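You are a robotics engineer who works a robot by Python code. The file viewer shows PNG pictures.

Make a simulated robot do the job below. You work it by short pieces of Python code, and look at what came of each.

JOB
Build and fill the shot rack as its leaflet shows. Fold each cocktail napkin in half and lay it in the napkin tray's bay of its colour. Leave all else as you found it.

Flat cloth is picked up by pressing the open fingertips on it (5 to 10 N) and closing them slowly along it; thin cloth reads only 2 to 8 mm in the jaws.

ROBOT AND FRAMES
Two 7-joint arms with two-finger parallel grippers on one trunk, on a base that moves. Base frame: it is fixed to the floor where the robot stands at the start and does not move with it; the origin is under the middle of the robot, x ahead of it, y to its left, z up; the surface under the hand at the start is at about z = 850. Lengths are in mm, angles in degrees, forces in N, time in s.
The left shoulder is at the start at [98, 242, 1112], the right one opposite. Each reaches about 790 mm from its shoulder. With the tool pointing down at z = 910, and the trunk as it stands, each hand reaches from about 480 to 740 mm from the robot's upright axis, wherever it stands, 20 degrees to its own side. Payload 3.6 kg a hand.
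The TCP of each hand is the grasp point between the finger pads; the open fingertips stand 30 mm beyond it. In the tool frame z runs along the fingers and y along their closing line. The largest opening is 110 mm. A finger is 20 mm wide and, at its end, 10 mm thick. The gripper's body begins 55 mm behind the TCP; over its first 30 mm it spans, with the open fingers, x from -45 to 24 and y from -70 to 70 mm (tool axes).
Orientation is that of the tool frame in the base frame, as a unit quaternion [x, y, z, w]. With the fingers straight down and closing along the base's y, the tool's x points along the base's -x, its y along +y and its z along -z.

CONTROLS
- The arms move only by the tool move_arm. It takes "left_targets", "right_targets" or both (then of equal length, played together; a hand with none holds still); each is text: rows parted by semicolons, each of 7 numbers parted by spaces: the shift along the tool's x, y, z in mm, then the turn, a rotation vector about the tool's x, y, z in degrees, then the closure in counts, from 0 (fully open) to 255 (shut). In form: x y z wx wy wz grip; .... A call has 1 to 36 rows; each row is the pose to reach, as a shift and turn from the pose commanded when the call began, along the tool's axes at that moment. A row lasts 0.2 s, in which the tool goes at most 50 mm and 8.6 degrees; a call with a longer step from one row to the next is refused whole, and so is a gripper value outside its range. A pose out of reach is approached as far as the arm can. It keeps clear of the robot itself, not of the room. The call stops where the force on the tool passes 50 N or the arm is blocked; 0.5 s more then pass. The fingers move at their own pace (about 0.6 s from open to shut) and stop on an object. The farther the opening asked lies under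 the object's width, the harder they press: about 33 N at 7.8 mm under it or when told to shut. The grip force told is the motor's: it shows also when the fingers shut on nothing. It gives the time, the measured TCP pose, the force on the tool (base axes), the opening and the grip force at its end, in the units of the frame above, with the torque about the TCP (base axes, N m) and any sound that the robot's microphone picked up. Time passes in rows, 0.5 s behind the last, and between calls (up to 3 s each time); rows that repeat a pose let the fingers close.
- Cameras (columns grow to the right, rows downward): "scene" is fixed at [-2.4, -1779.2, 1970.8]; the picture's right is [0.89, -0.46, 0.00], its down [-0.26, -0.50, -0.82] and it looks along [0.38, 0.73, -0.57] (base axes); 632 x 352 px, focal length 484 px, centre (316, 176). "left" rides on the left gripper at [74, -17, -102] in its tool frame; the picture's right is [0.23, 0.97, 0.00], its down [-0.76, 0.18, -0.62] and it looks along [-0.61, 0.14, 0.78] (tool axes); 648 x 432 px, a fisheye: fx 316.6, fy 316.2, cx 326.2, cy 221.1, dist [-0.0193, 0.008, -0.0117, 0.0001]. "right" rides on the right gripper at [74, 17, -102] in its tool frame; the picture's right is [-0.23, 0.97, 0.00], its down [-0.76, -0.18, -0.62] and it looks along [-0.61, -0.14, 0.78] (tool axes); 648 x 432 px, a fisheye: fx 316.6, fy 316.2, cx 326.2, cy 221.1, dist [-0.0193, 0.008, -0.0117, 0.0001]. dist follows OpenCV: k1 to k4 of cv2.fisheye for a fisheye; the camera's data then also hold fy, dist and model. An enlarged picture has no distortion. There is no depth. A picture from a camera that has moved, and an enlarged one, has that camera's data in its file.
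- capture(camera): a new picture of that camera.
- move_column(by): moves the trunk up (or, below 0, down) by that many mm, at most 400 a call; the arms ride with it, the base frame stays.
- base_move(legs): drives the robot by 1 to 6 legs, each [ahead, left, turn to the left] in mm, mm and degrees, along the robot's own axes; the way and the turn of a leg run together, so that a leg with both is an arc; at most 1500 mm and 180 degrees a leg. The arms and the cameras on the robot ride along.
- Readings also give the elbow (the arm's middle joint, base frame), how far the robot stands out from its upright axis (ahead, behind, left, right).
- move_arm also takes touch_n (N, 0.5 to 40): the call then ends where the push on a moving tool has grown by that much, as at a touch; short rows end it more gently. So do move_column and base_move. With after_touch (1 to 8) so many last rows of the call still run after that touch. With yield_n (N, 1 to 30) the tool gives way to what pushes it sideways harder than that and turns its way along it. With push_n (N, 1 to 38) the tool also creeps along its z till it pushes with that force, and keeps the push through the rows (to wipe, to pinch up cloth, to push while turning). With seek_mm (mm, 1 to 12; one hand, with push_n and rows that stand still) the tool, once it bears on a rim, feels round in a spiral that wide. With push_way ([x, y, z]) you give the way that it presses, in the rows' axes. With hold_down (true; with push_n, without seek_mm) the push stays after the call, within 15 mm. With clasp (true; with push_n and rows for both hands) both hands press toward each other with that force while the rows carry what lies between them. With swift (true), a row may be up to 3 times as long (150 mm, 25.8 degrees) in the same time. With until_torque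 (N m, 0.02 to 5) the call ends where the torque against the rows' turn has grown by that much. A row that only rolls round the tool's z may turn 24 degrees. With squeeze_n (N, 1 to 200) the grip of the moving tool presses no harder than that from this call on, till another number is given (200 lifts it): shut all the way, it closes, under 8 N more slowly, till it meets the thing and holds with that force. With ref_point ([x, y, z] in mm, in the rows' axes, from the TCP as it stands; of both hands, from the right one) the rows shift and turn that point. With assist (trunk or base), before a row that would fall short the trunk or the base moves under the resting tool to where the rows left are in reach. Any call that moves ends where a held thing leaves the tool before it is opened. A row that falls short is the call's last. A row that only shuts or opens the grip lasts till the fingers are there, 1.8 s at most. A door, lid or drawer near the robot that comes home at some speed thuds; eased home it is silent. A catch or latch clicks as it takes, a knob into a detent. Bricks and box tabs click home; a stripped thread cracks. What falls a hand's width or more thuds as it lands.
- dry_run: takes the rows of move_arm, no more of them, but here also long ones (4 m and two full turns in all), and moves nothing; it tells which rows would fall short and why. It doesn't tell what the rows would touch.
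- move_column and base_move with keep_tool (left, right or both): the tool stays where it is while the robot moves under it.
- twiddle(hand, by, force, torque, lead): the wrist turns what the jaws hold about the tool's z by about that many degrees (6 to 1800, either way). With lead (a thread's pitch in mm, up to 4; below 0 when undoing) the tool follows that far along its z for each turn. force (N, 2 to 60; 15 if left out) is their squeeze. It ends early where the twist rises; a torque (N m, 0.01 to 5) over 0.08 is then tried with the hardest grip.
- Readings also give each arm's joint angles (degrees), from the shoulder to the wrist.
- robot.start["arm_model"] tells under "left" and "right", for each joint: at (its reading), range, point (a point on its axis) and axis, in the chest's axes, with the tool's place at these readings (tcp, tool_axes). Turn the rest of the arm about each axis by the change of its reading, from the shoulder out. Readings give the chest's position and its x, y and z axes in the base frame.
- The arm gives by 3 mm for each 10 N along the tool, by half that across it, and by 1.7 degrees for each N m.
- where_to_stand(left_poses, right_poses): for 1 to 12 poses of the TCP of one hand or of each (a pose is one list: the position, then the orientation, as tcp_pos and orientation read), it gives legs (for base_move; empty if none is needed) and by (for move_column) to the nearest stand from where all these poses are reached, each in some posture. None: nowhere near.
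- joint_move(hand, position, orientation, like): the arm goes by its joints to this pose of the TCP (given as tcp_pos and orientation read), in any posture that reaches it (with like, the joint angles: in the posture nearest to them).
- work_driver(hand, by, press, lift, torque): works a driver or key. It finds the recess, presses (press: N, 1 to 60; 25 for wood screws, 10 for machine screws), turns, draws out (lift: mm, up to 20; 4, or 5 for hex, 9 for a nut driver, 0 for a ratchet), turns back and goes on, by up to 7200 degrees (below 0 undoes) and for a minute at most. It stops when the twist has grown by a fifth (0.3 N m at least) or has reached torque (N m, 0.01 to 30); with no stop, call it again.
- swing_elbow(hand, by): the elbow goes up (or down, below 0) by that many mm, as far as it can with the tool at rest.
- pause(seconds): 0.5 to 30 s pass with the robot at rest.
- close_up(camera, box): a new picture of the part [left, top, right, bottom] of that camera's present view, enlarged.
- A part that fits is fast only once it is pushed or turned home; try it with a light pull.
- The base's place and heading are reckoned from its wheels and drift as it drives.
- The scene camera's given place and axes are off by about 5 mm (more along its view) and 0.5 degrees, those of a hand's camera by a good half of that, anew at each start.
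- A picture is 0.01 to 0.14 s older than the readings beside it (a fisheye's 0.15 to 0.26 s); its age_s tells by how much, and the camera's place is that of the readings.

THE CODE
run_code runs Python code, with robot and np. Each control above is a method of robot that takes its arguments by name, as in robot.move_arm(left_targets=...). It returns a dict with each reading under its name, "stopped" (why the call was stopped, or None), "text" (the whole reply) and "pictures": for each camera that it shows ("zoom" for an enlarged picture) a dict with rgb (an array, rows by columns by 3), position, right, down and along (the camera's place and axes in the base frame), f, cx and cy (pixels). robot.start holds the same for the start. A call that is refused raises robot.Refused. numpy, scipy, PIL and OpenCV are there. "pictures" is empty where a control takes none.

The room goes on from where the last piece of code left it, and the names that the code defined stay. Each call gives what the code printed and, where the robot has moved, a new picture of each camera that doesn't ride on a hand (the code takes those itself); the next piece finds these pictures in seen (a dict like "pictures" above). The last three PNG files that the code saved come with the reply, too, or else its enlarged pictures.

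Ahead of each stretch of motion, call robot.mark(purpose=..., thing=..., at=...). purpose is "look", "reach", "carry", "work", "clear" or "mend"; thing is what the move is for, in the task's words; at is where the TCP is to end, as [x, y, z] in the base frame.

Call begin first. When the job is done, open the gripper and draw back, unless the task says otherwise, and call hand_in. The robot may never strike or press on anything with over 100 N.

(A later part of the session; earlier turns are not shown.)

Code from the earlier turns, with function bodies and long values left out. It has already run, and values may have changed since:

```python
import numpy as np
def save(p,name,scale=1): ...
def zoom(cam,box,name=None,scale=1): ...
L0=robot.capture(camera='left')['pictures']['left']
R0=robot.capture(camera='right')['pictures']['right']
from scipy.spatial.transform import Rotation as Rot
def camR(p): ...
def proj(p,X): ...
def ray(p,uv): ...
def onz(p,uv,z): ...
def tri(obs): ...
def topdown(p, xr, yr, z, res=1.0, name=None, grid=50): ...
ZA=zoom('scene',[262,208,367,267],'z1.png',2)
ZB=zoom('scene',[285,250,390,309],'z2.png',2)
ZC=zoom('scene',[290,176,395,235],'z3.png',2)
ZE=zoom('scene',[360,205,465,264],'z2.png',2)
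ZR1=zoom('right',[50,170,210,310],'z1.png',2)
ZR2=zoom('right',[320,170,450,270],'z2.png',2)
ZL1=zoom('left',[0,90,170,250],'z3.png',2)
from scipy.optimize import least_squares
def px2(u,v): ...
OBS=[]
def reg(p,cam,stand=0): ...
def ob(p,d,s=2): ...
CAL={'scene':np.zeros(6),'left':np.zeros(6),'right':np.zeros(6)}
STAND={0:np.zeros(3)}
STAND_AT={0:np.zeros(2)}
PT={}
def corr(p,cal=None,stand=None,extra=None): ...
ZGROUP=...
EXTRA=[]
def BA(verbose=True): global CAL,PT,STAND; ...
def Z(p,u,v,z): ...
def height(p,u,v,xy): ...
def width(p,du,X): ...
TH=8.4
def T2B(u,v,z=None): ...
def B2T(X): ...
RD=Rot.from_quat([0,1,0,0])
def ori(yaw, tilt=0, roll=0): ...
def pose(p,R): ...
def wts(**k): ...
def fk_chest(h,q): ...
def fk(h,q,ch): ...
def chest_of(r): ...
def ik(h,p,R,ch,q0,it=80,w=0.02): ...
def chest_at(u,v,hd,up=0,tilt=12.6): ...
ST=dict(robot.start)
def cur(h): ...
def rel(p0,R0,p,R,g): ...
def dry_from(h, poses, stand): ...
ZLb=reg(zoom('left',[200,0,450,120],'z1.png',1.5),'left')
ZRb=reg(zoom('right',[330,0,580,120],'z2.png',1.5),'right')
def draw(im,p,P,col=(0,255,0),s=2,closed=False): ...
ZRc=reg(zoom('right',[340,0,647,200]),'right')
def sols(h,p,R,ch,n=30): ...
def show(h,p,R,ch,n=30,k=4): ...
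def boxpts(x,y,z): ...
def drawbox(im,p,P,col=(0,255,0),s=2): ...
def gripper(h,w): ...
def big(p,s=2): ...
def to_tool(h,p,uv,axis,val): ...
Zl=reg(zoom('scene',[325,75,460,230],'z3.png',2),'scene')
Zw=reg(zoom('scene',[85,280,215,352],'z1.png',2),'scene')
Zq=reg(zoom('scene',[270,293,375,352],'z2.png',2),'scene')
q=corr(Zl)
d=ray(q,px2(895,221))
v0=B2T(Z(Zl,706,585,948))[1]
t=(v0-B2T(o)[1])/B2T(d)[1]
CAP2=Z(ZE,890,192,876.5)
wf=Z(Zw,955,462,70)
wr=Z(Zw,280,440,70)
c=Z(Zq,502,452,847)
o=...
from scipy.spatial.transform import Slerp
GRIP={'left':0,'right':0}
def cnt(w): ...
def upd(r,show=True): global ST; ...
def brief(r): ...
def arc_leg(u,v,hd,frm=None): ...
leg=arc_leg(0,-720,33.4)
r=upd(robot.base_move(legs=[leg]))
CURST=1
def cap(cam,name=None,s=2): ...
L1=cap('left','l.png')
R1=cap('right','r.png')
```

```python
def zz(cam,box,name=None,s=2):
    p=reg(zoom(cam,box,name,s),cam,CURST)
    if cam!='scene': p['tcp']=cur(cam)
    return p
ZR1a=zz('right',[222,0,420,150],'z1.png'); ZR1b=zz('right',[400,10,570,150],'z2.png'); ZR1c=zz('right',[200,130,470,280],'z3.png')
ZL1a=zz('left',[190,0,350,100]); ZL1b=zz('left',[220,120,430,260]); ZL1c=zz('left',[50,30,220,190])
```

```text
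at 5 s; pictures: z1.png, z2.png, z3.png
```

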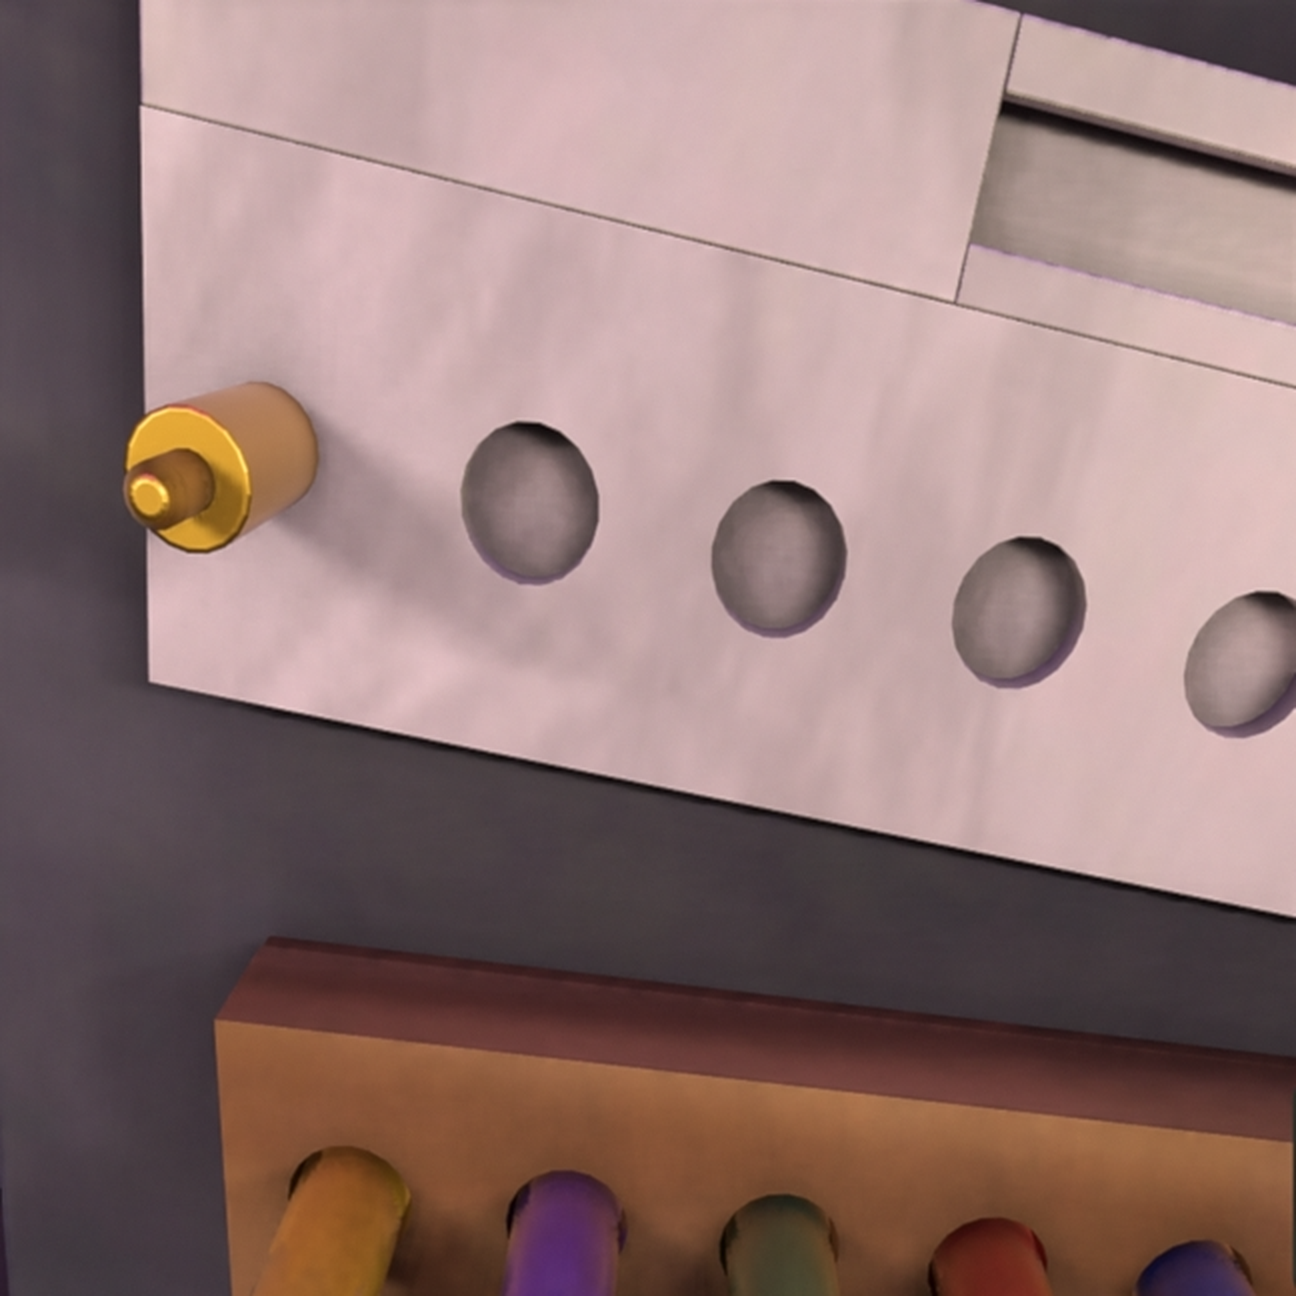

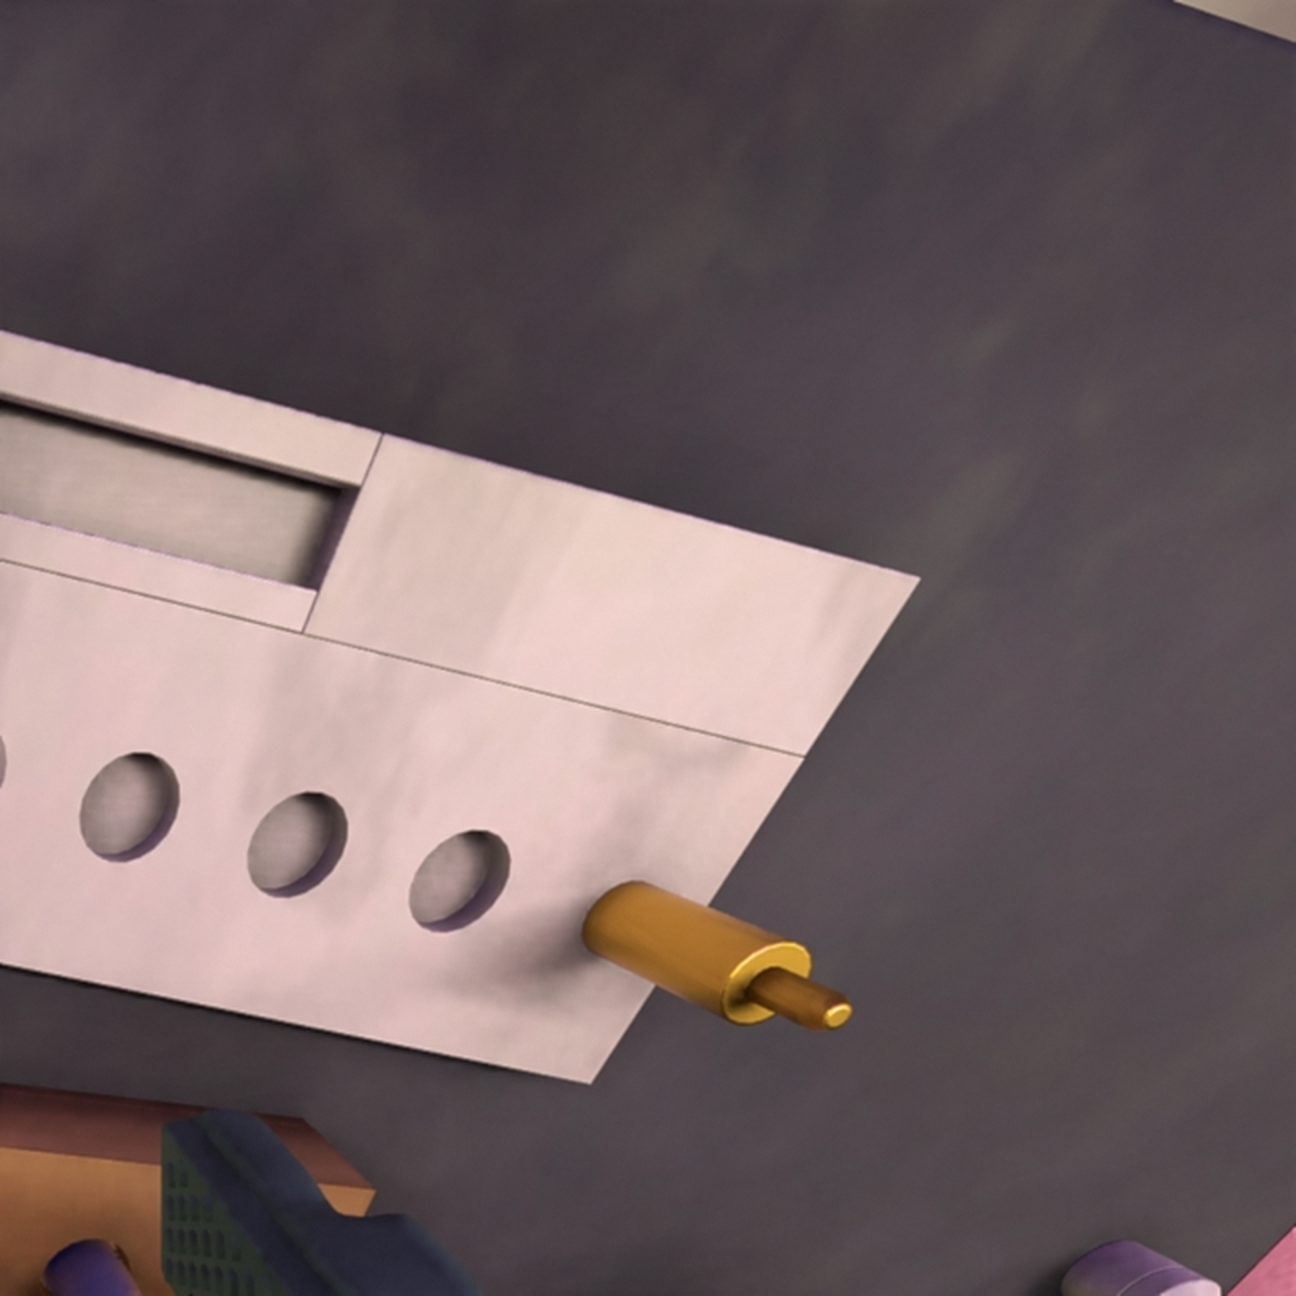

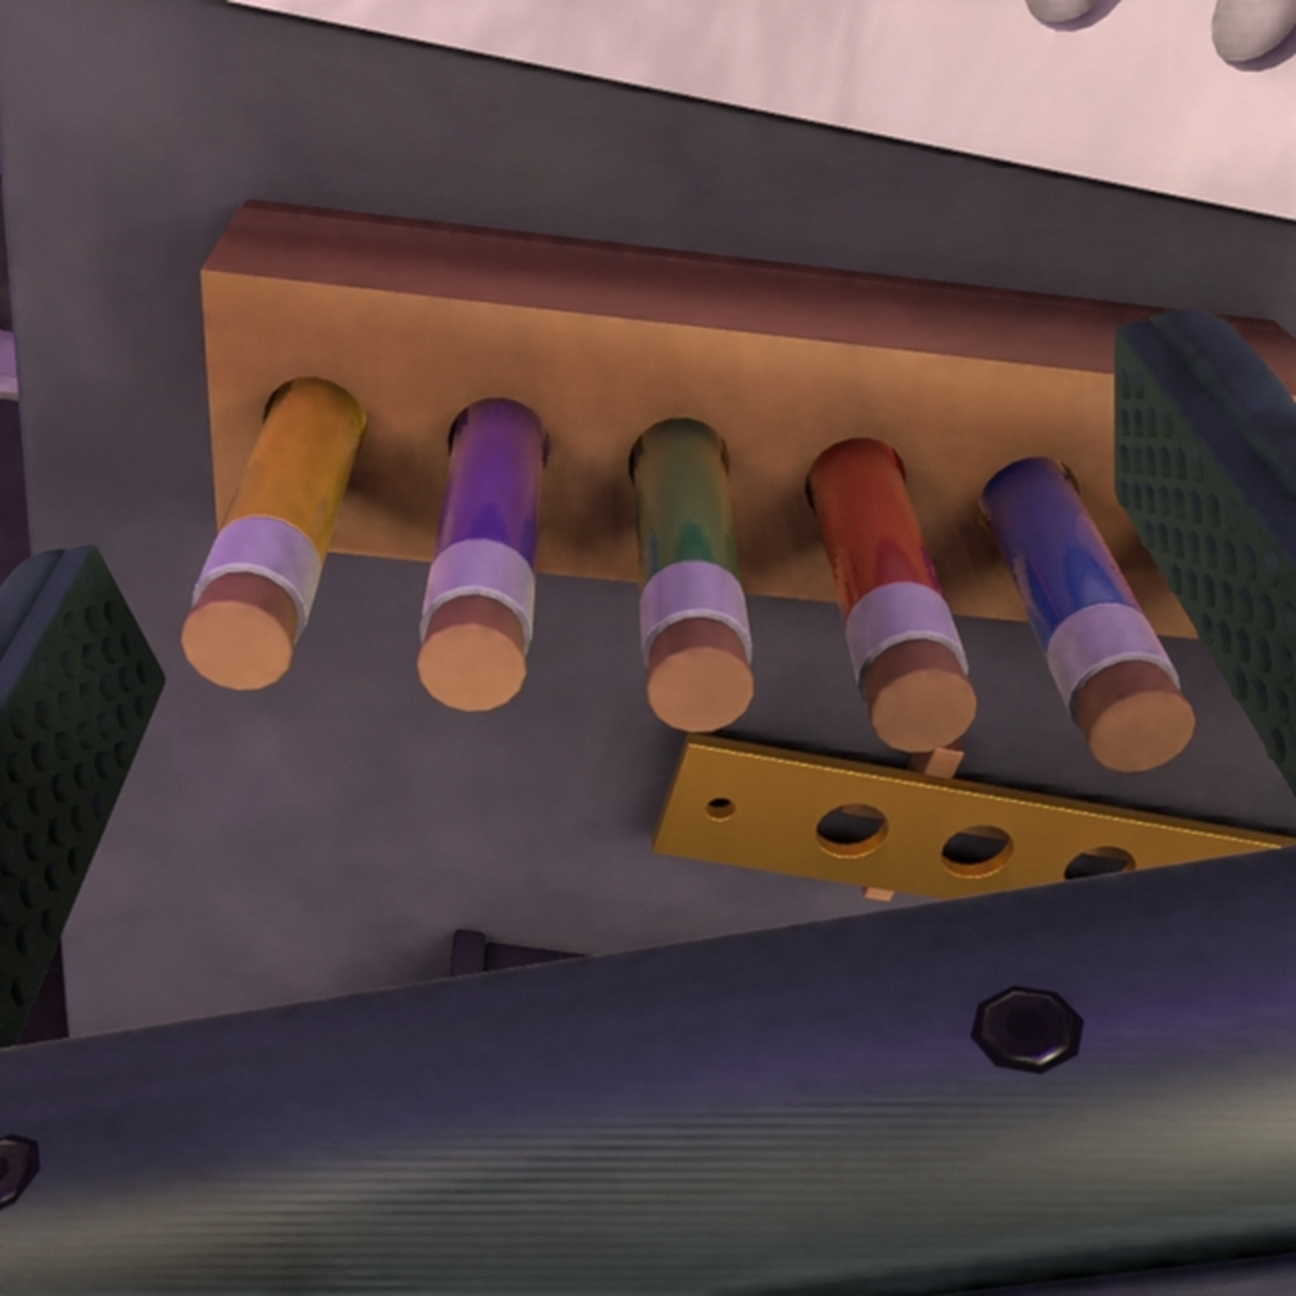

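```python
save(ZL1a,'z1.png',2); save(ZL1b,'z2.png',2); save(ZL1c,'z3.png',2)
```

```text
at 5 s; pictures: z1.png, z2.png, z3.png
```

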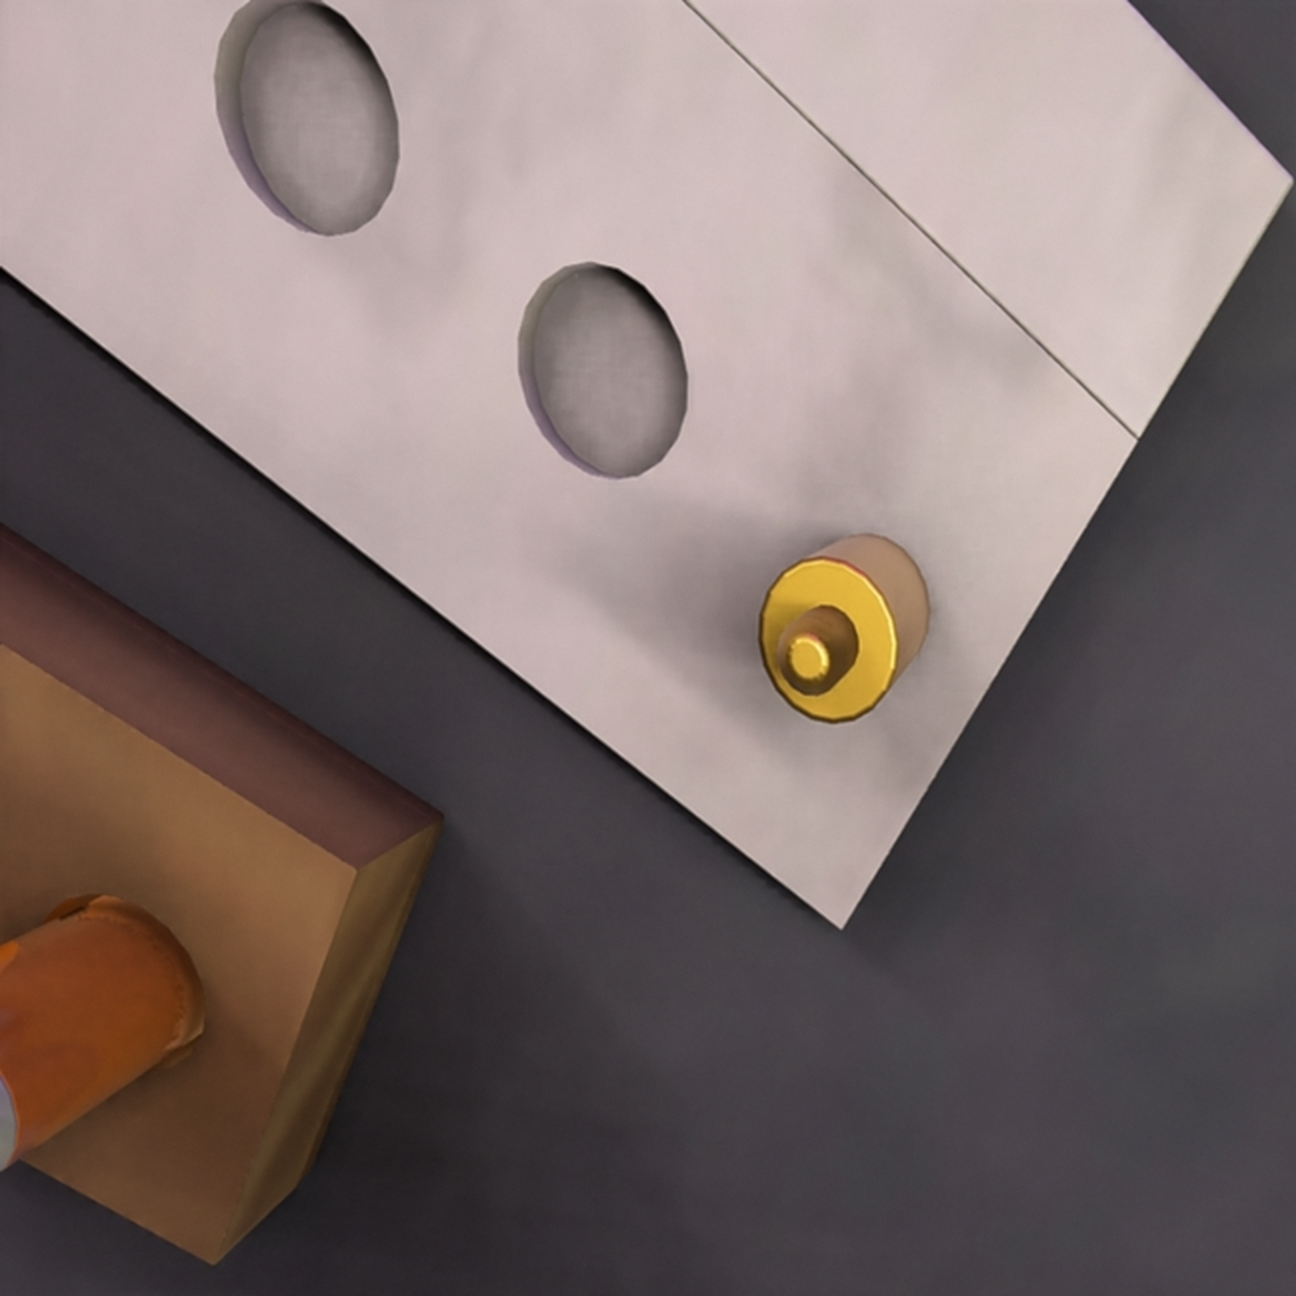

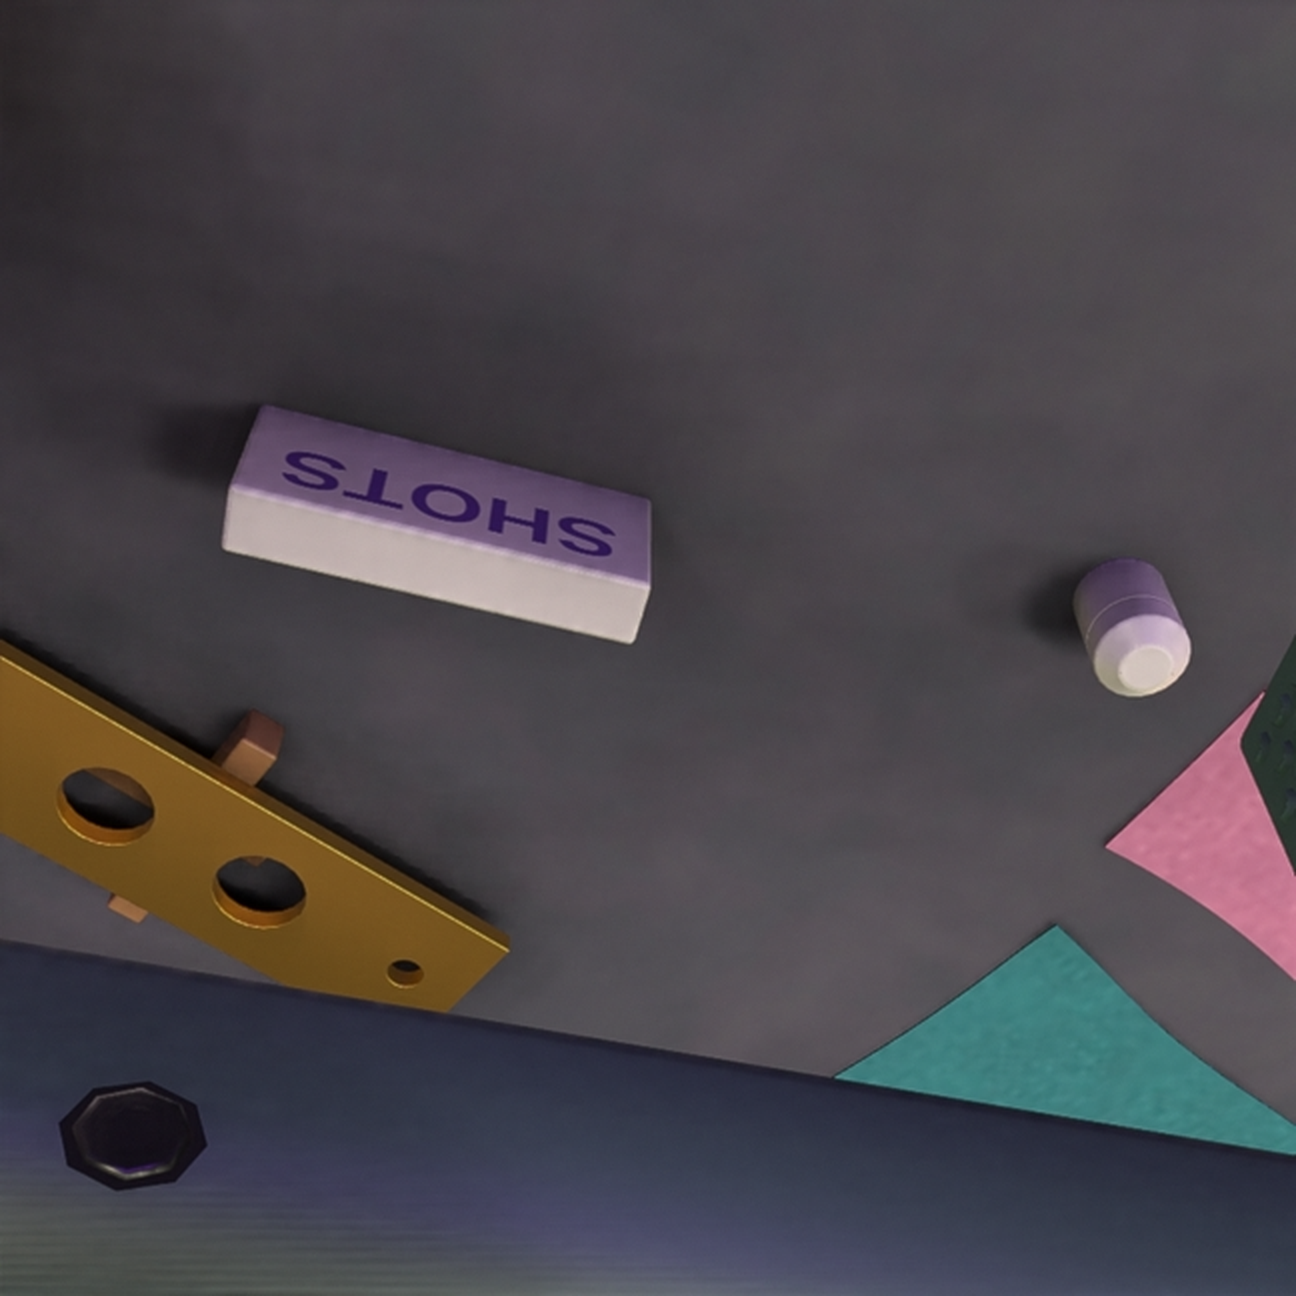

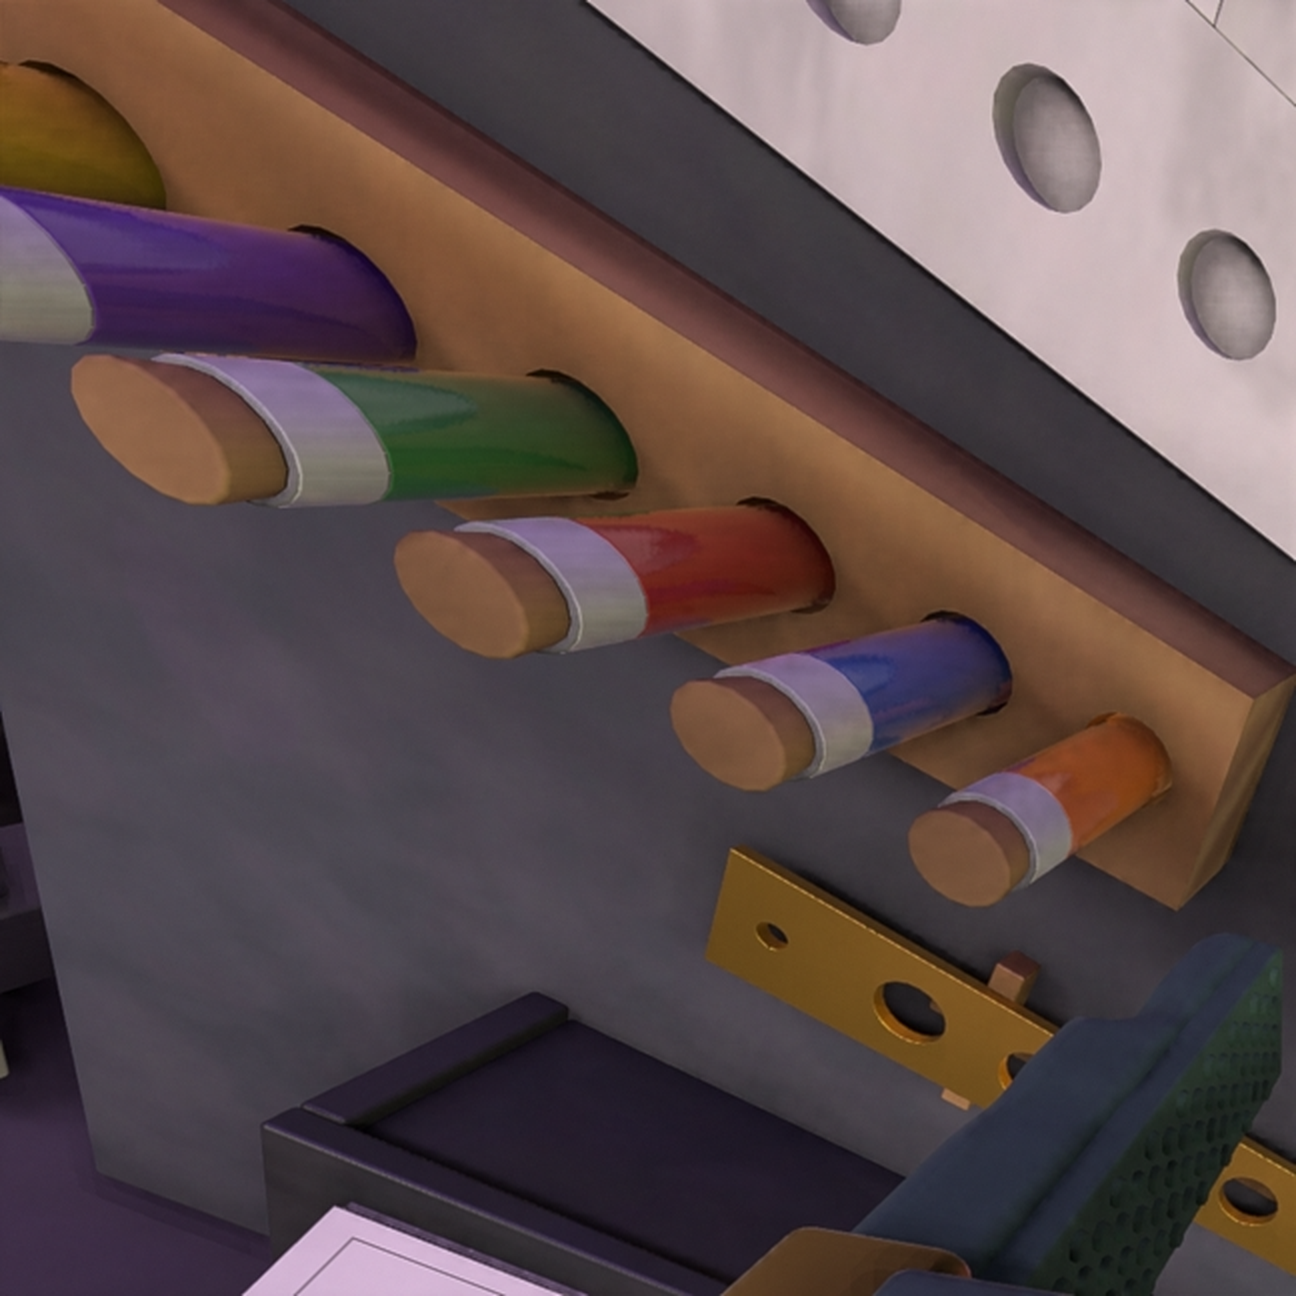

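```python
ob(ZR1a,dict(tipR=(149,494),bFR=(149,682),h6=(530,502),h5=(779,558),h4=(1019,611),sNR=(1004,93),sFR=(970,245),kNR=(216,1021)))
ob(ZR1b,dict(tipL=(838,1014),bFL=(592,1084),bNL=(921,578),h3=(129.5,806.5),h2=(297,844),h1=(460,880),sNL=(361,487),sFL=(318,591),kNL=(376,1190)))
ob(ZR1c,dict(cY=(236.5,642),cP=(471.5,665.5),cG=(700,687),cR=(923,708),cB=(1141,728),plR=(720.5,809),p6=(852,830.5),p5=(977,852)))
ob(ZL1a,dict(tipL=(808,657),bFL=(842,930),bNL=(1293,182),h1=(603,370),kNL=(357,870)))
ob(ZL1b,dict(cap1=(1146,668),pinkFR=(1105,847),tealNR=(1057,925),plL=(405,973.5),p1=(259,891.5),p2=(105.5,806),gNR=(230,487),gFR=(222,549),gFL=(633,644),gNL=(651,582)))
ob(ZL1c,dict(cO=(962,854),cB=(728,734),cR=(462,595),cG=(151,430),plR=(772,936),p6=(909,1012)))
ob(ZC,dict(cO=(414,303),cB=(518,379),cR=(626,458),cG=(738,539),cP=(854,623),p1=(464.5,160),p2=(543,227.5),p5=(797.5,445),p6=(888.5,522.5),gNL=(63,239),gFL=(91,214),gFR=(330,308),gNR=(305,333)))
ob(ZE,dict(cY=(140,364)))
ob(ZB,dict(kNR=(986,205))); ob(ZA,dict(kNL=(598,184)))
ob(L1,dict(pinkNR=(1046,213),pinkNL=(1161,397),crNR=(1175,421)))
ZGROUP['pl']+=['p1','p2','p5','p6']; ZGROUP['sign']=['gNL','gNR','gFL','gFR']; ZGROUP['k']=['kNL','kNR']
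ZLf=zz('left',[190,110,460,260],'z1.png')
s=BA()
for k,v in PT.items(): print(k,B2T(v))
```

```text
{'scene': array([-0.5 ,  3.82,  2.53, -0.18, -0.56,  0.14]), 'left': array([-0.13,  2.18, -1.07,  0.06, -0.04,  0.  ]), 'right': array([ 0.06, -1.1 , -1.06,  0.09, -0.03, -0.1 ])} {0: array([0., 0., 0.]), 1: array([-1.46, -2.64,  0.17])} cost 44.4
[(1.4, 'scene', 'sNL'), (1.4, 'scene', 'cO'), (1.3, 'right', 'orNR'), (1.2, 'scene', 'sFR'), (1.2, 'scene', 'bNL'), (1.1, 'scene', 'sNR'), (1.1, 'right', 'sNL'), (1.0, 'left', 'cO')]
bFL [ 419.9 -652.1  867.3]
bFR [  420.2 -1001.9   867.4]
bNL [ 305.2 -652.4  867.3]
bNR [  305.1 -1002.    867.4]
cap1 [ 448.8 -433.9  877.8]
crFL [506.6 147.1 848.3]
crFR [ 494.5 -101.1  848.1]
crNL [255.8 163.5 848.2]
crNR [242.7 -84.3 848. ]
h1 [ 379.5 -717.4  867.5]
h2 [ 379.7 -761.3  867.4]
h3 [ 379.7 -805.2  867.4]
h4 [ 379.7 -849.2  867.4]
h5 [ 379.8 -893.2  867.4]
h6 [ 379.8 -937.1  867.4]
orFL [789.8 152.7 848.3]
orNL [538.2 154.4 848.6]
orNR [538.7 -92.9 848.1]
pinkFL [ 498.3 -133.7  848.2]
pinkFR [ 503.4 -382.3  849. ]
pinkNL [ 247.1 -134.9  848.5]
pinkNR [ 251.3 -384.   847.9]
plL [ 638.4 -512.7  867.5]
plR [ 629.2 -822.2  867.5]
sFL [ 332.  -781.5  867.3]
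sFR [ 332.3 -872.8  867.3]
sNL [ 313.8 -781.6  867.3]
sNR [ 314.2 -873.   867.3]
tealNL [ 547.4 -125.1  848.1]
tealNR [ 530.7 -372.6  848.5]
tipL [ 379.7 -672.2  944.1]
tipR [ 380.  -981.9  944.2]
cB [ 489.  -780.5  988.7]
cG [ 495.3 -868.1  989. ]
cO [ 485.5 -736.4  988.5]
cP [ 498.5 -911.8  988.8]
cR [ 492.3 -824.3  988.8]
cY [ 501.6 -955.7  988.9]
gFL [ 509.6 -533.2  886.4]
gFR [ 542.9 -616.   886.4]
gNL [ 495.  -539.3  886.5]
gNR [ 529.3 -621.7  886.4]
kNL [ 449.8 -714.1  897.1]
kNR [ 469.3 -982.8  897.2]
p1 [ 636.9 -557.9  867.5]
p2 [ 635.6 -601.7  867.5]
p5 [ 631.7 -733.7  867.5]
p6 [ 630.4 -777.6  867.5]
at 5 s; pictures: z1.png
```

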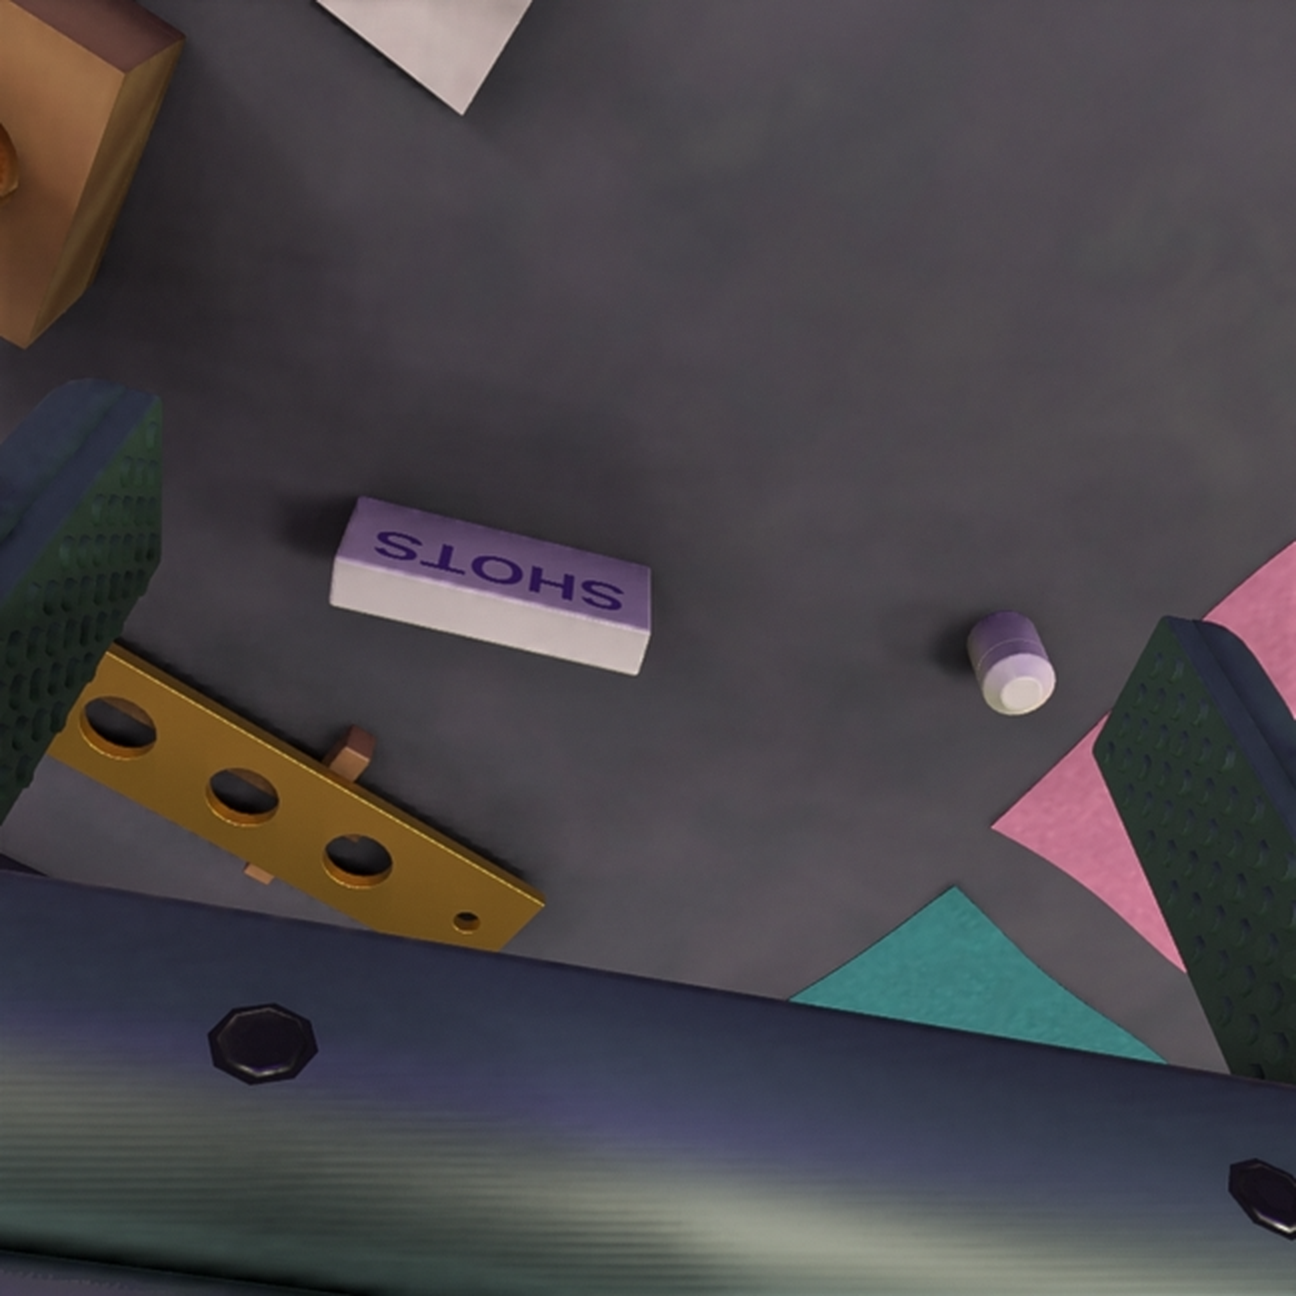

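```python
L0['tcp']=(np.array(robot.start['left_tcp_pos']),Rot.from_quat(robot.start['left_orientation'])); R0['tcp']=(np.array(robot.start['right_tcp_pos']),Rot.from_quat(robot.start['right_orientation']))
def mount(p,cal=None):
    t,R=p['tcp']; q=dict(p); q['stand']=0
    if cal is not None: q=corr(q,cal,{0:np.zeros(3)})
    return R.inv().apply(q['position']-t),R.inv().apply(camR(q))
with np.printoptions(precision=3):
    for p in (L0,L1,R0,R1): print(p['cam'],mount(p)[0],mount(p)[1].ravel())
def toolcam(p,cal=None):
    o,A=mount(p,CAL if cal is None else cal); q=dict(p); q['position']=o; q['right'],q['down'],q['along']=A; return q
FING=[(ZR1c,(1,-1),(93,546)),(ZR1c,(-1,-1),(165,681)),(ZR1c,(1,1),(1115,326)),(ZR1c,(-1,1),(1115,495)),
      (ZLf,(1,-1),(161,397)),(ZLf,(-1,-1),(161,561)),(ZLf,(1,1),(1165,617)),(ZLf,(-1,1),(1092,751))]
for p,sg,uv in FING:
    q=toolcam(p); print(p['cam'],sg,onz(q,px2(*uv),30))
```

```text
left [ 73.801 -16.458 -99.986] [ 0.225  0.974  0.002 -0.761  0.177 -0.624 -0.608  0.139  0.782]
left [  73.815  -18.388 -102.669] [ 0.23   0.973  0.002 -0.76   0.181 -0.625 -0.608  0.142  0.781]
right [  71.595   18.395 -102.68 ] [-0.227  0.974  0.001 -0.763 -0.178 -0.622 -0.605 -0.142  0.783]
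right [  71.478   17.838 -100.847] [-0.228  0.974 -0.001 -0.761 -0.179 -0.623 -0.607 -0.142  0.782]
right (1, -1) [  9.3 -54.   30. ]
right (-1, -1) [ -9.6 -54.1  30. ]
right (1, 1) [ 9.6 55.6 30. ]
right (-1, 1) [-9.7 55.6 30. ]
left (1, -1) [ 10.7 -55.7  30. ]
left (-1, -1) [ -8.3 -55.5  30. ]
left (1, 1) [10.8 55.5 30. ]
left (-1, 1) [-8.4 55.3 30. ]
at 5 s; pictures: none, as the robot has not moved
```

```python
for z in (ZR1,ZR2,ZRb,ZRc): z['tcp']=R0['tcp']
for z in (ZL1,ZLb): z['tcp']=L0['tcp']
def orth(A): u,s,vt=np.linalg.svd(np.array(A,float)); return u@vt
NOM={'left':(np.array([74,-17,-102.]),orth([[0.2275,0.9735,0.0],[-0.7605,0.179,-0.6245],[-0.608,0.141,0.7815]])),
     'right':(np.array([74,17,-102.]),orth([[-0.2275,0.9735,0.0],[-0.7605,-0.179,-0.6245],[-0.608,-0.141,0.7815]]))}
MNT={'left':np.zeros(6),'right':np.zeros(6)}; VIEW={}
def rv(a): return Rot.from_rotvec(np.radians(a)).as_matrix()
def vkey(p): return (p['cam'],p['stand'])+tuple(np.round(p['tcp'][0],1))
def mnt(h,M=None):
    m=(MNT if M is None else M)[h]; return NOM[h][0]+m[:3],NOM[h][1]@rv(m[3:]).T
def withpose(p,o,A):
    q=dict(p); q['position']=o; q['right'],q['down'],q['along']=A; return q
def st_T(s,stand=None):
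    c=(STAND if stand is None else stand)[s]; Q=rv([0,0,c[2]]); a=np.r_[STAND_AT[s],0]
    return Q,a+np.r_[c[:2],0]-Q@a      # world = Q@odo + t
def toW(X,s=None): Q,t=st_T(CURST if s is None else s); return np.asarray(X)@Q.T+t
def toO(X,s=None): Q,t=st_T(CURST if s is None else s); return (np.asarray(X)-t)@Q
def tcp_odo(p,V=None):
    v=(VIEW if V is None else V).get(vkey(p),np.zeros(6)); t,R=p['tcp']; return t+v[:3],rv(v[3:])@R.as_matrix()
def tcp_w(p,V=None,stand=None):
    t,R=tcp_odo(p,V); Q,s=st_T(p['stand'],stand); return Q@t+s,Q@R
def toolcam(p,M=None): return withpose(p,*mnt(p['cam'],M))
def corr(p,cal=None,stand=None,V=None,M=None):
    if p['cam']=='scene':
        c=(CAL if cal is None else cal)['scene']; R=camR(p)
        return withpose(p,np.asarray(p['position'],float)+c[:3]@R,(R.T@rv(c[3:])).T)
    t,R=tcp_w(p,V,stand); o,A=mnt(p['cam'],M); return withpose(p,t+R@o,A@R.T)
TOBS=[]  # scene sightings of tool points: (scene pic, hand pic, tool point, uv)
def BA(verbose=True):
    global CAL,STAND,PT,MNT,VIEW
    grp={n:g for g,l in ZGROUP.items() for n in l}
    names=sorted({n for p,n,uv in OBS})
    cn={n:len({('s',) if p['cam']=='scene' else vkey(p) for p,m,uv in OBS if m==n}) for n in names}
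    names=[n for n in names if cn[n]>1 or n in grp]
    for n in names:
        if n not in PT:
            o=[(corr(p),uv) for p,m,uv in OBS if m==n]
            PT[n]=tri(o)[0] if cn[n]>1 else onz(o[0][0],o[0][1],870)
    st=[s for s in STAND if s!=0]; pics={}; views={}
    for p,n,uv in OBS:
        if n in names:
            e=pics.setdefault(id(p),(p,[],[])); e[1].append(names.index(n)); e[2].append(uv)
            if p['cam']!='scene': views.setdefault(vkey(p),p)
    vk=list(views)
    x0=np.concatenate([CAL['scene'],CAL['left'],CAL['right'],MNT['left'],MNT['right'],[9.5]]+[STAND[s] for s in st]+[VIEW.get(k,np.zeros(6)) for k in vk]+[PT[n] for n in names])
    def un(x):
        cal={'scene':x[:6],'left':x[6:12],'right':x[12:18]}; M={'left':x[18:24],'right':x[24:30]}; stand={0:np.zeros(3)}
        for i,s in enumerate(st): stand[s]=x[31+3*i:34+3*i]
        o=31+3*len(st); V=dict(zip(vk,x[o:o+6*len(vk)].reshape(-1,6)))
        return cal,M,x[30],stand,V,x[o+6*len(vk):].reshape(-1,3)
    def res(x,det=False):
        cal,M,w,stand,V,P=un(x); r=[]; D=[]
        for p,idx,uv in pics.values():
            d=proj(corr(p,cal,stand,V,M),P[idx])-np.array(uv); r.append((d/0.6).ravel())
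            if det: D+=[(round(float(np.linalg.norm(dd)),1),p['cam'],names[i]) for dd,i in zip(d,idx)]
        for p,sg,uv in FING:
            d=proj(toolcam(p,M),[sg[0]*w,sg[1]*54.95,30])-px2(*uv); r.append(d/1.2)
            if det: D.append((round(float(np.linalg.norm(d)),1),p['cam'],'finger'))
        for k,p in views.items():
            r.append(V[k]/[.8,.8,.8,.12,.12,.12])
            t,R=tcp_odo(p,V); o,A=mnt(p['cam'],M); c=cal[p['cam']]; G=camR(p)
            r.append((np.asarray(p['position'])+c[:3]@G-(t+R@o))/0.75)
            r.append(np.degrees(Rot.from_matrix((G.T@rv(c[3:]))@(A@R.T)).as_rotvec())/0.12)
        r.append(cal['scene']/[5,5,10,.5,.5,.5])
        for h in ('left','right'): r.append(cal[h]/[3,3,3,.3,.3,.3]); r.append(M[h]/[2,2,2,.3,.3,.3])
        r.append([(w-9.5)/0.5])
        for s in st: r.append(stand[s]/[15,15,1.])
        for g,l in ZGROUP.items():
            z=np.array([P[names.index(n),2] for n in l if n in names])
            if len(z)>1: r.append((z-z.mean())/(0.7 if g=='nap' else 0.2))
        for f in EXTRA: r.append(np.ravel(f(dict(zip(names,P)))))
        return D if det else np.concatenate(r)
    s=least_squares(res,x0,loss='soft_l1',f_scale=2,x_scale='jac',max_nfev=15)
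    CAL,MNT,w,STAND,V,P=un(s.x); VIEW.update(V); PT.update(dict(zip(names,P)))
    if verbose:
        with np.printoptions(precision=2): print(CAL,'\nmount',MNT,w,'\n',STAND,'cost',round(s.cost,1)); print([V[k] for k in vk[-4:]])
        print(sorted(res(s.x,True),reverse=True)[:8])
EXTRA=[lambda P:[(np.linalg.norm(P['tipL']-P['tipR'])-310)/0.5]]
import time; t0=time.time(); BA(); print(time.time()-t0)
for k in ('tipL','tipR','h1','h6','plL','plR','cap1','cO','cY','pinkFR','pinkNL'): print(k,B2T(PT[k]))
CAP2=Z(ZE,890,192,PT['cap1'][2]); print('cap2',B2T(CAP2),B2T(toO(CAP2)),'box',B2T(Z(ZE,600,304,848.5)),B2T(Z(ZE,1063,62,848.5)))
```

```text
{'scene': array([ 0.68,  5.49, -0.34, -0.16, -0.53,  0.22]), 'left': array([-1.17,  2.99, -0.46,  0.05, -0.01,  0.09]), 'right': array([-0.54, -1.04, -0.19,  0.04, -0.05, -0.02])} 
mount {'left': array([-3.05, -0.94, -1.63,  0.05,  0.02,  0.04]), 'right': array([-0.88,  0.57,  0.77,  0.06,  0.17,  0.02])} 9.527699259464185 
 {0: array([0., 0., 0.]), 1: array([-1.26, -4.59,  0.17])} cost 45.9
[array([ 0.39,  0.27,  0.8 , -0.01, -0.01,  0.02]), array([-0.41,  0.35, -0.62, -0.05,  0.01, -0.13]), array([ 0.44,  0.48, -0.79, -0.01,  0.02, -0.02]), array([-0.21, -1.03,  0.59,  0.06,  0.09,  0.03])]
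[(1.4, 'scene', 'cO'), (1.3, 'scene', 'sNL'), (1.3, 'right', 'orNR'), (1.3, 'left', 'finger'), (1.2, 'scene', 'sFR'), (1.1, 'scene', 'bNL'), (1.0, 'scene', 'sNR'), (1.0, 'right', 'sNL')]
20.65554428100586
tipL [ 380.7 -674.   943.2]
tipR [ 380.4 -984.2  943.3]
h1 [ 380.3 -719.2  866.4]
h6 [ 380.3 -939.3  866.4]
plL [ 639.9 -514.5  866.4]
plR [ 630.3 -824.4  866.3]
cap1 [ 450.1 -435.3  877. ]
cO [ 486.5 -738.4  987.6]
cY [ 502.3 -958.1  987.9]
pinkFR [ 504.8 -383.7  848.2]
pinkNL [ 248.3 -135.7  848. ]
cap2 [ 815.8 -938.   877. ] [ 817.  -936.1  877. ] box [ 737.9 -902.2  848.5] [ 933.2 -904.3  848.5]
at 5 s; pictures: none, as the robot has not moved
```

```python
def smooth_path(p0,R0,g0,wps,blend=60,n=400):
    # wps: list of (p,R,g); polyline with rounded corners; returns dense samples
    P=[np.asarray(p0,float)]+[np.asarray(w[0],float) for w in wps]; Rs=[R0]+[w[1] for w in wps]; G=[g0]+[w[2] for w in wps]
    L=[max(np.linalg.norm(P[i+1]-P[i]),np.degrees((Rs[i].inv()*Rs[i+1]).magnitude())*50/8.6*0.9,1e-3) for i in range(len(wps))]
    S=np.r_[0,np.cumsum(L)]; sl=Slerp(S,Rot.concatenate(Rs)); P=np.array(P)
    def lin(s):
        s=np.clip(s,0,S[-1]); return np.array([np.interp(s,S,P[:,k]) for k in range(3)]),sl(s)
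    ss=np.linspace(0,S[-1],n); out=[]
    bl=[0]+[min(blend,L[i]/2,L[i+1]/2) for i in range(len(wps)-1)]+[0]
    for s in ss:
        p,R=lin(s)
        for i in range(1,len(wps)):
            if abs(s-S[i])<bl[i]:
                t=(s-S[i]+bl[i])/(2*bl[i]); a,Ra=lin(S[i]-bl[i]); b,Rb=lin(S[i]+bl[i])
                p=(1-t)**2*a+2*t*(1-t)*P[i]+t*t*b
                R=Rs[i]*Rot.from_rotvec((1-t)**2*(Rs[i].inv()*Ra).as_rotvec()+t*t*(Rs[i].inv()*Rb).as_rotvec())
        out.append((p,R,np.interp(s,S,G)))
    return out
def timed(D,v=42,w=7.5,N=None):
    ds=[max(np.linalg.norm(D[i+1][0]-D[i][0])/v,np.degrees((D[i][1].inv()*D[i+1][1]).magnitude())/w,1e-9) for i in range(len(D)-1)]
    C=np.r_[0,np.cumsum(ds)]; T=C[-1]
    if N is None: N=int(np.ceil(T+1.5)) if T>0.3 else 1
    k=np.arange(N)+0.5; vel=np.minimum(1,np.minimum(k+0.3,N-k)/1.6); c=np.cumsum(vel)/vel.sum()*T
    idx=np.interp(c,C,np.arange(len(D))); out=[]
    for f in idx:
        i=min(int(f),len(D)-2); t=f-i; a,b=D[i],D[i+1]
        out.append((a[0]*(1-t)+b[0]*t,a[1]*Rot.from_rotvec(t*(a[1].inv()*b[1]).as_rotvec()),a[2]*(1-t)+b[2]*t))
    return out
def plan(h,wps,v=42,w=7.5,blend=60,start=None,N=None):
    p0,R0=cur(h) if start is None else start
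    wps=[(x[0],x[1],x[2] if len(x)>2 else None) for x in wps]; g=GRIP[h]; W=[]
    for p,R,gg in wps:
        g=g if gg is None else gg; W.append((p,R,g))
    return dict(h=h,p0=p0,R0=R0,D=smooth_path(p0,R0,GRIP[h],W,blend),v=v,w=w,rows=timed(smooth_path(p0,R0,GRIP[h],W,blend),v,w,N))
def rows_txt(pl): return '; '.join(rel(pl['p0'],pl['R0'],p,R,g) for p,R,g in pl['rows'])
def args_of(*pls):
    n=max(len(p['rows']) for p in pls)
    for p in pls:
        if len(p['rows'])<n: p['rows']=timed(p['D'],p['v'],p['w'],n) if not p.get('pad') else p['rows']+[p['rows'][-1]]*(n-len(p['rows']))
    return {p['h']+'_targets':rows_txt(p) for p in pls}
def dry(*pls):
    r=robot.dry_run(**args_of(*pls)); print('dry (%d rows):'%len(pls[0]['rows']),r['text']); return 'every row is in reach' in r['text']
def run(*pls,show=True,**k):
    r=robot.move_arm(**args_of(*pls),**k)
    for p in pls: GRIP[p['h']]=int(round(p['rows'][-1][2]))
    return upd(r,show)
def mark(purpose,thing,at): robot.mark(purpose=purpose,thing=thing,at=[round(float(x),1) for x in at])
def grip_pts(h,w):
    sy=17 if h=='right' else -17
    B=[((-10,10),(w/2,w/2+10),(5,30)),((-10,10),(-w/2-10,-w/2),(5,30)),((-12,12),(w/2,w/2+16),(-55,5)),((-12,12),(-w/2-16,-w/2),(-55,5)),
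       ((-24,24),(-57,57),(-110,-53)),((-45,-24),(-25,25),(-120,-68)),((62,98),(sy-18,sy+18),(-128,-92)),((-40,40),(-40,40),(-200,-110))]
    out=[]
    for x,y,z in B: out.append(np.array(np.meshgrid(*[np.linspace(a,b,max(2,int((b-a)/12)+1)) for a,b in (x,y,z)])).reshape(3,-1).T)
    return np.concatenate(out)
OBST={'table':((215,935),(-1046,700),(800,848.5)),'box':((722,935),(-902,-452),(848,947)),'leaflet':((742,895),(-878,-454),(947,1210)),
      'tubes':((474,514),(-970,-726),(848,989)),'postL':((371,390),(-684,-664),(848,944)),'postR':((371,390),(-994,-974),(848,944)),'white':((213,935),(-2000,-1095),(800,850))}
def W2T(P):
    c,s=np.cos(np.radians(TH)),np.sin(np.radians(TH)); P=np.asarray(P); return np.stack([P[...,0]*c+P[...,1]*s,-P[...,0]*s+P[...,1]*c,P[...,2]],-1)
def clear(pl,extra=None):
    best={k:1e9 for k in OBST}
    for p,R,g in pl['D'][::6]+pl['D'][-1:]:
        Q=grip_pts(pl['h'],110*(1-g/255))
        if extra is not None: Q=np.r_[Q,extra]
        Q=W2T(toW(R.apply(Q)+p))
        for k,b in OBST.items():
            b=np.array(b); d=np.maximum(np.maximum(b[:,0]-Q,Q-b[:,1]),0); best[k]=min(best[k],np.linalg.norm(d,axis=1).min())
    print('room',{k:round(float(v)) for k,v in best.items()})
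Rg=ori(8.4+66,42); zt=Rg.apply([0,0,1]); G2=toO(np.r_[CAP2[:2],866])-20*zt
pl=plan('right',[(T2B(600,-1020,1085),ori(8.4+45,18),60),(G2-60*zt+[0,0,10],Rg,cnt(48))]); clear(pl); dry(pl)
pl2=plan('right',[(T2B(600,-1020,1085),ori(8.4+45,18),60),(G2-60*zt+[0,0,10],Rg,cnt(48)),(G2,Rg)]); clear(pl2); dry(pl2)
```

```text
room {'table': 58, 'box': 46, 'leaflet': 74, 'tubes': 68, 'postL': 202, 'postR': 132, 'white': 88}
dry (13 rows): right hand would fall short: row 12, 13 (row 12: joint 1, 5 at its end (1 is at the shoulder); short by 14.0 mm and 2.0 degrees; another posture of the arm reaches the last pose; with assist the robot looks for a place from which the rows are in reach)
room {'table': 3, 'box': 9, 'leaflet': 66, 'tubes': 68, 'postL': 202, 'postR': 132, 'white': 40}
dry (14 rows): right hand would fall short: row 12, 13, 14 (row 12: joint 1, 5 at its end (1 is at the shoulder); short by 40.0 mm and 3.0 degrees; the last pose is in reach with the trunk moved by -150.0 mm; with assist the robot looks for a place from which the rows are in reach)
at 5 s; pictures: scene
```

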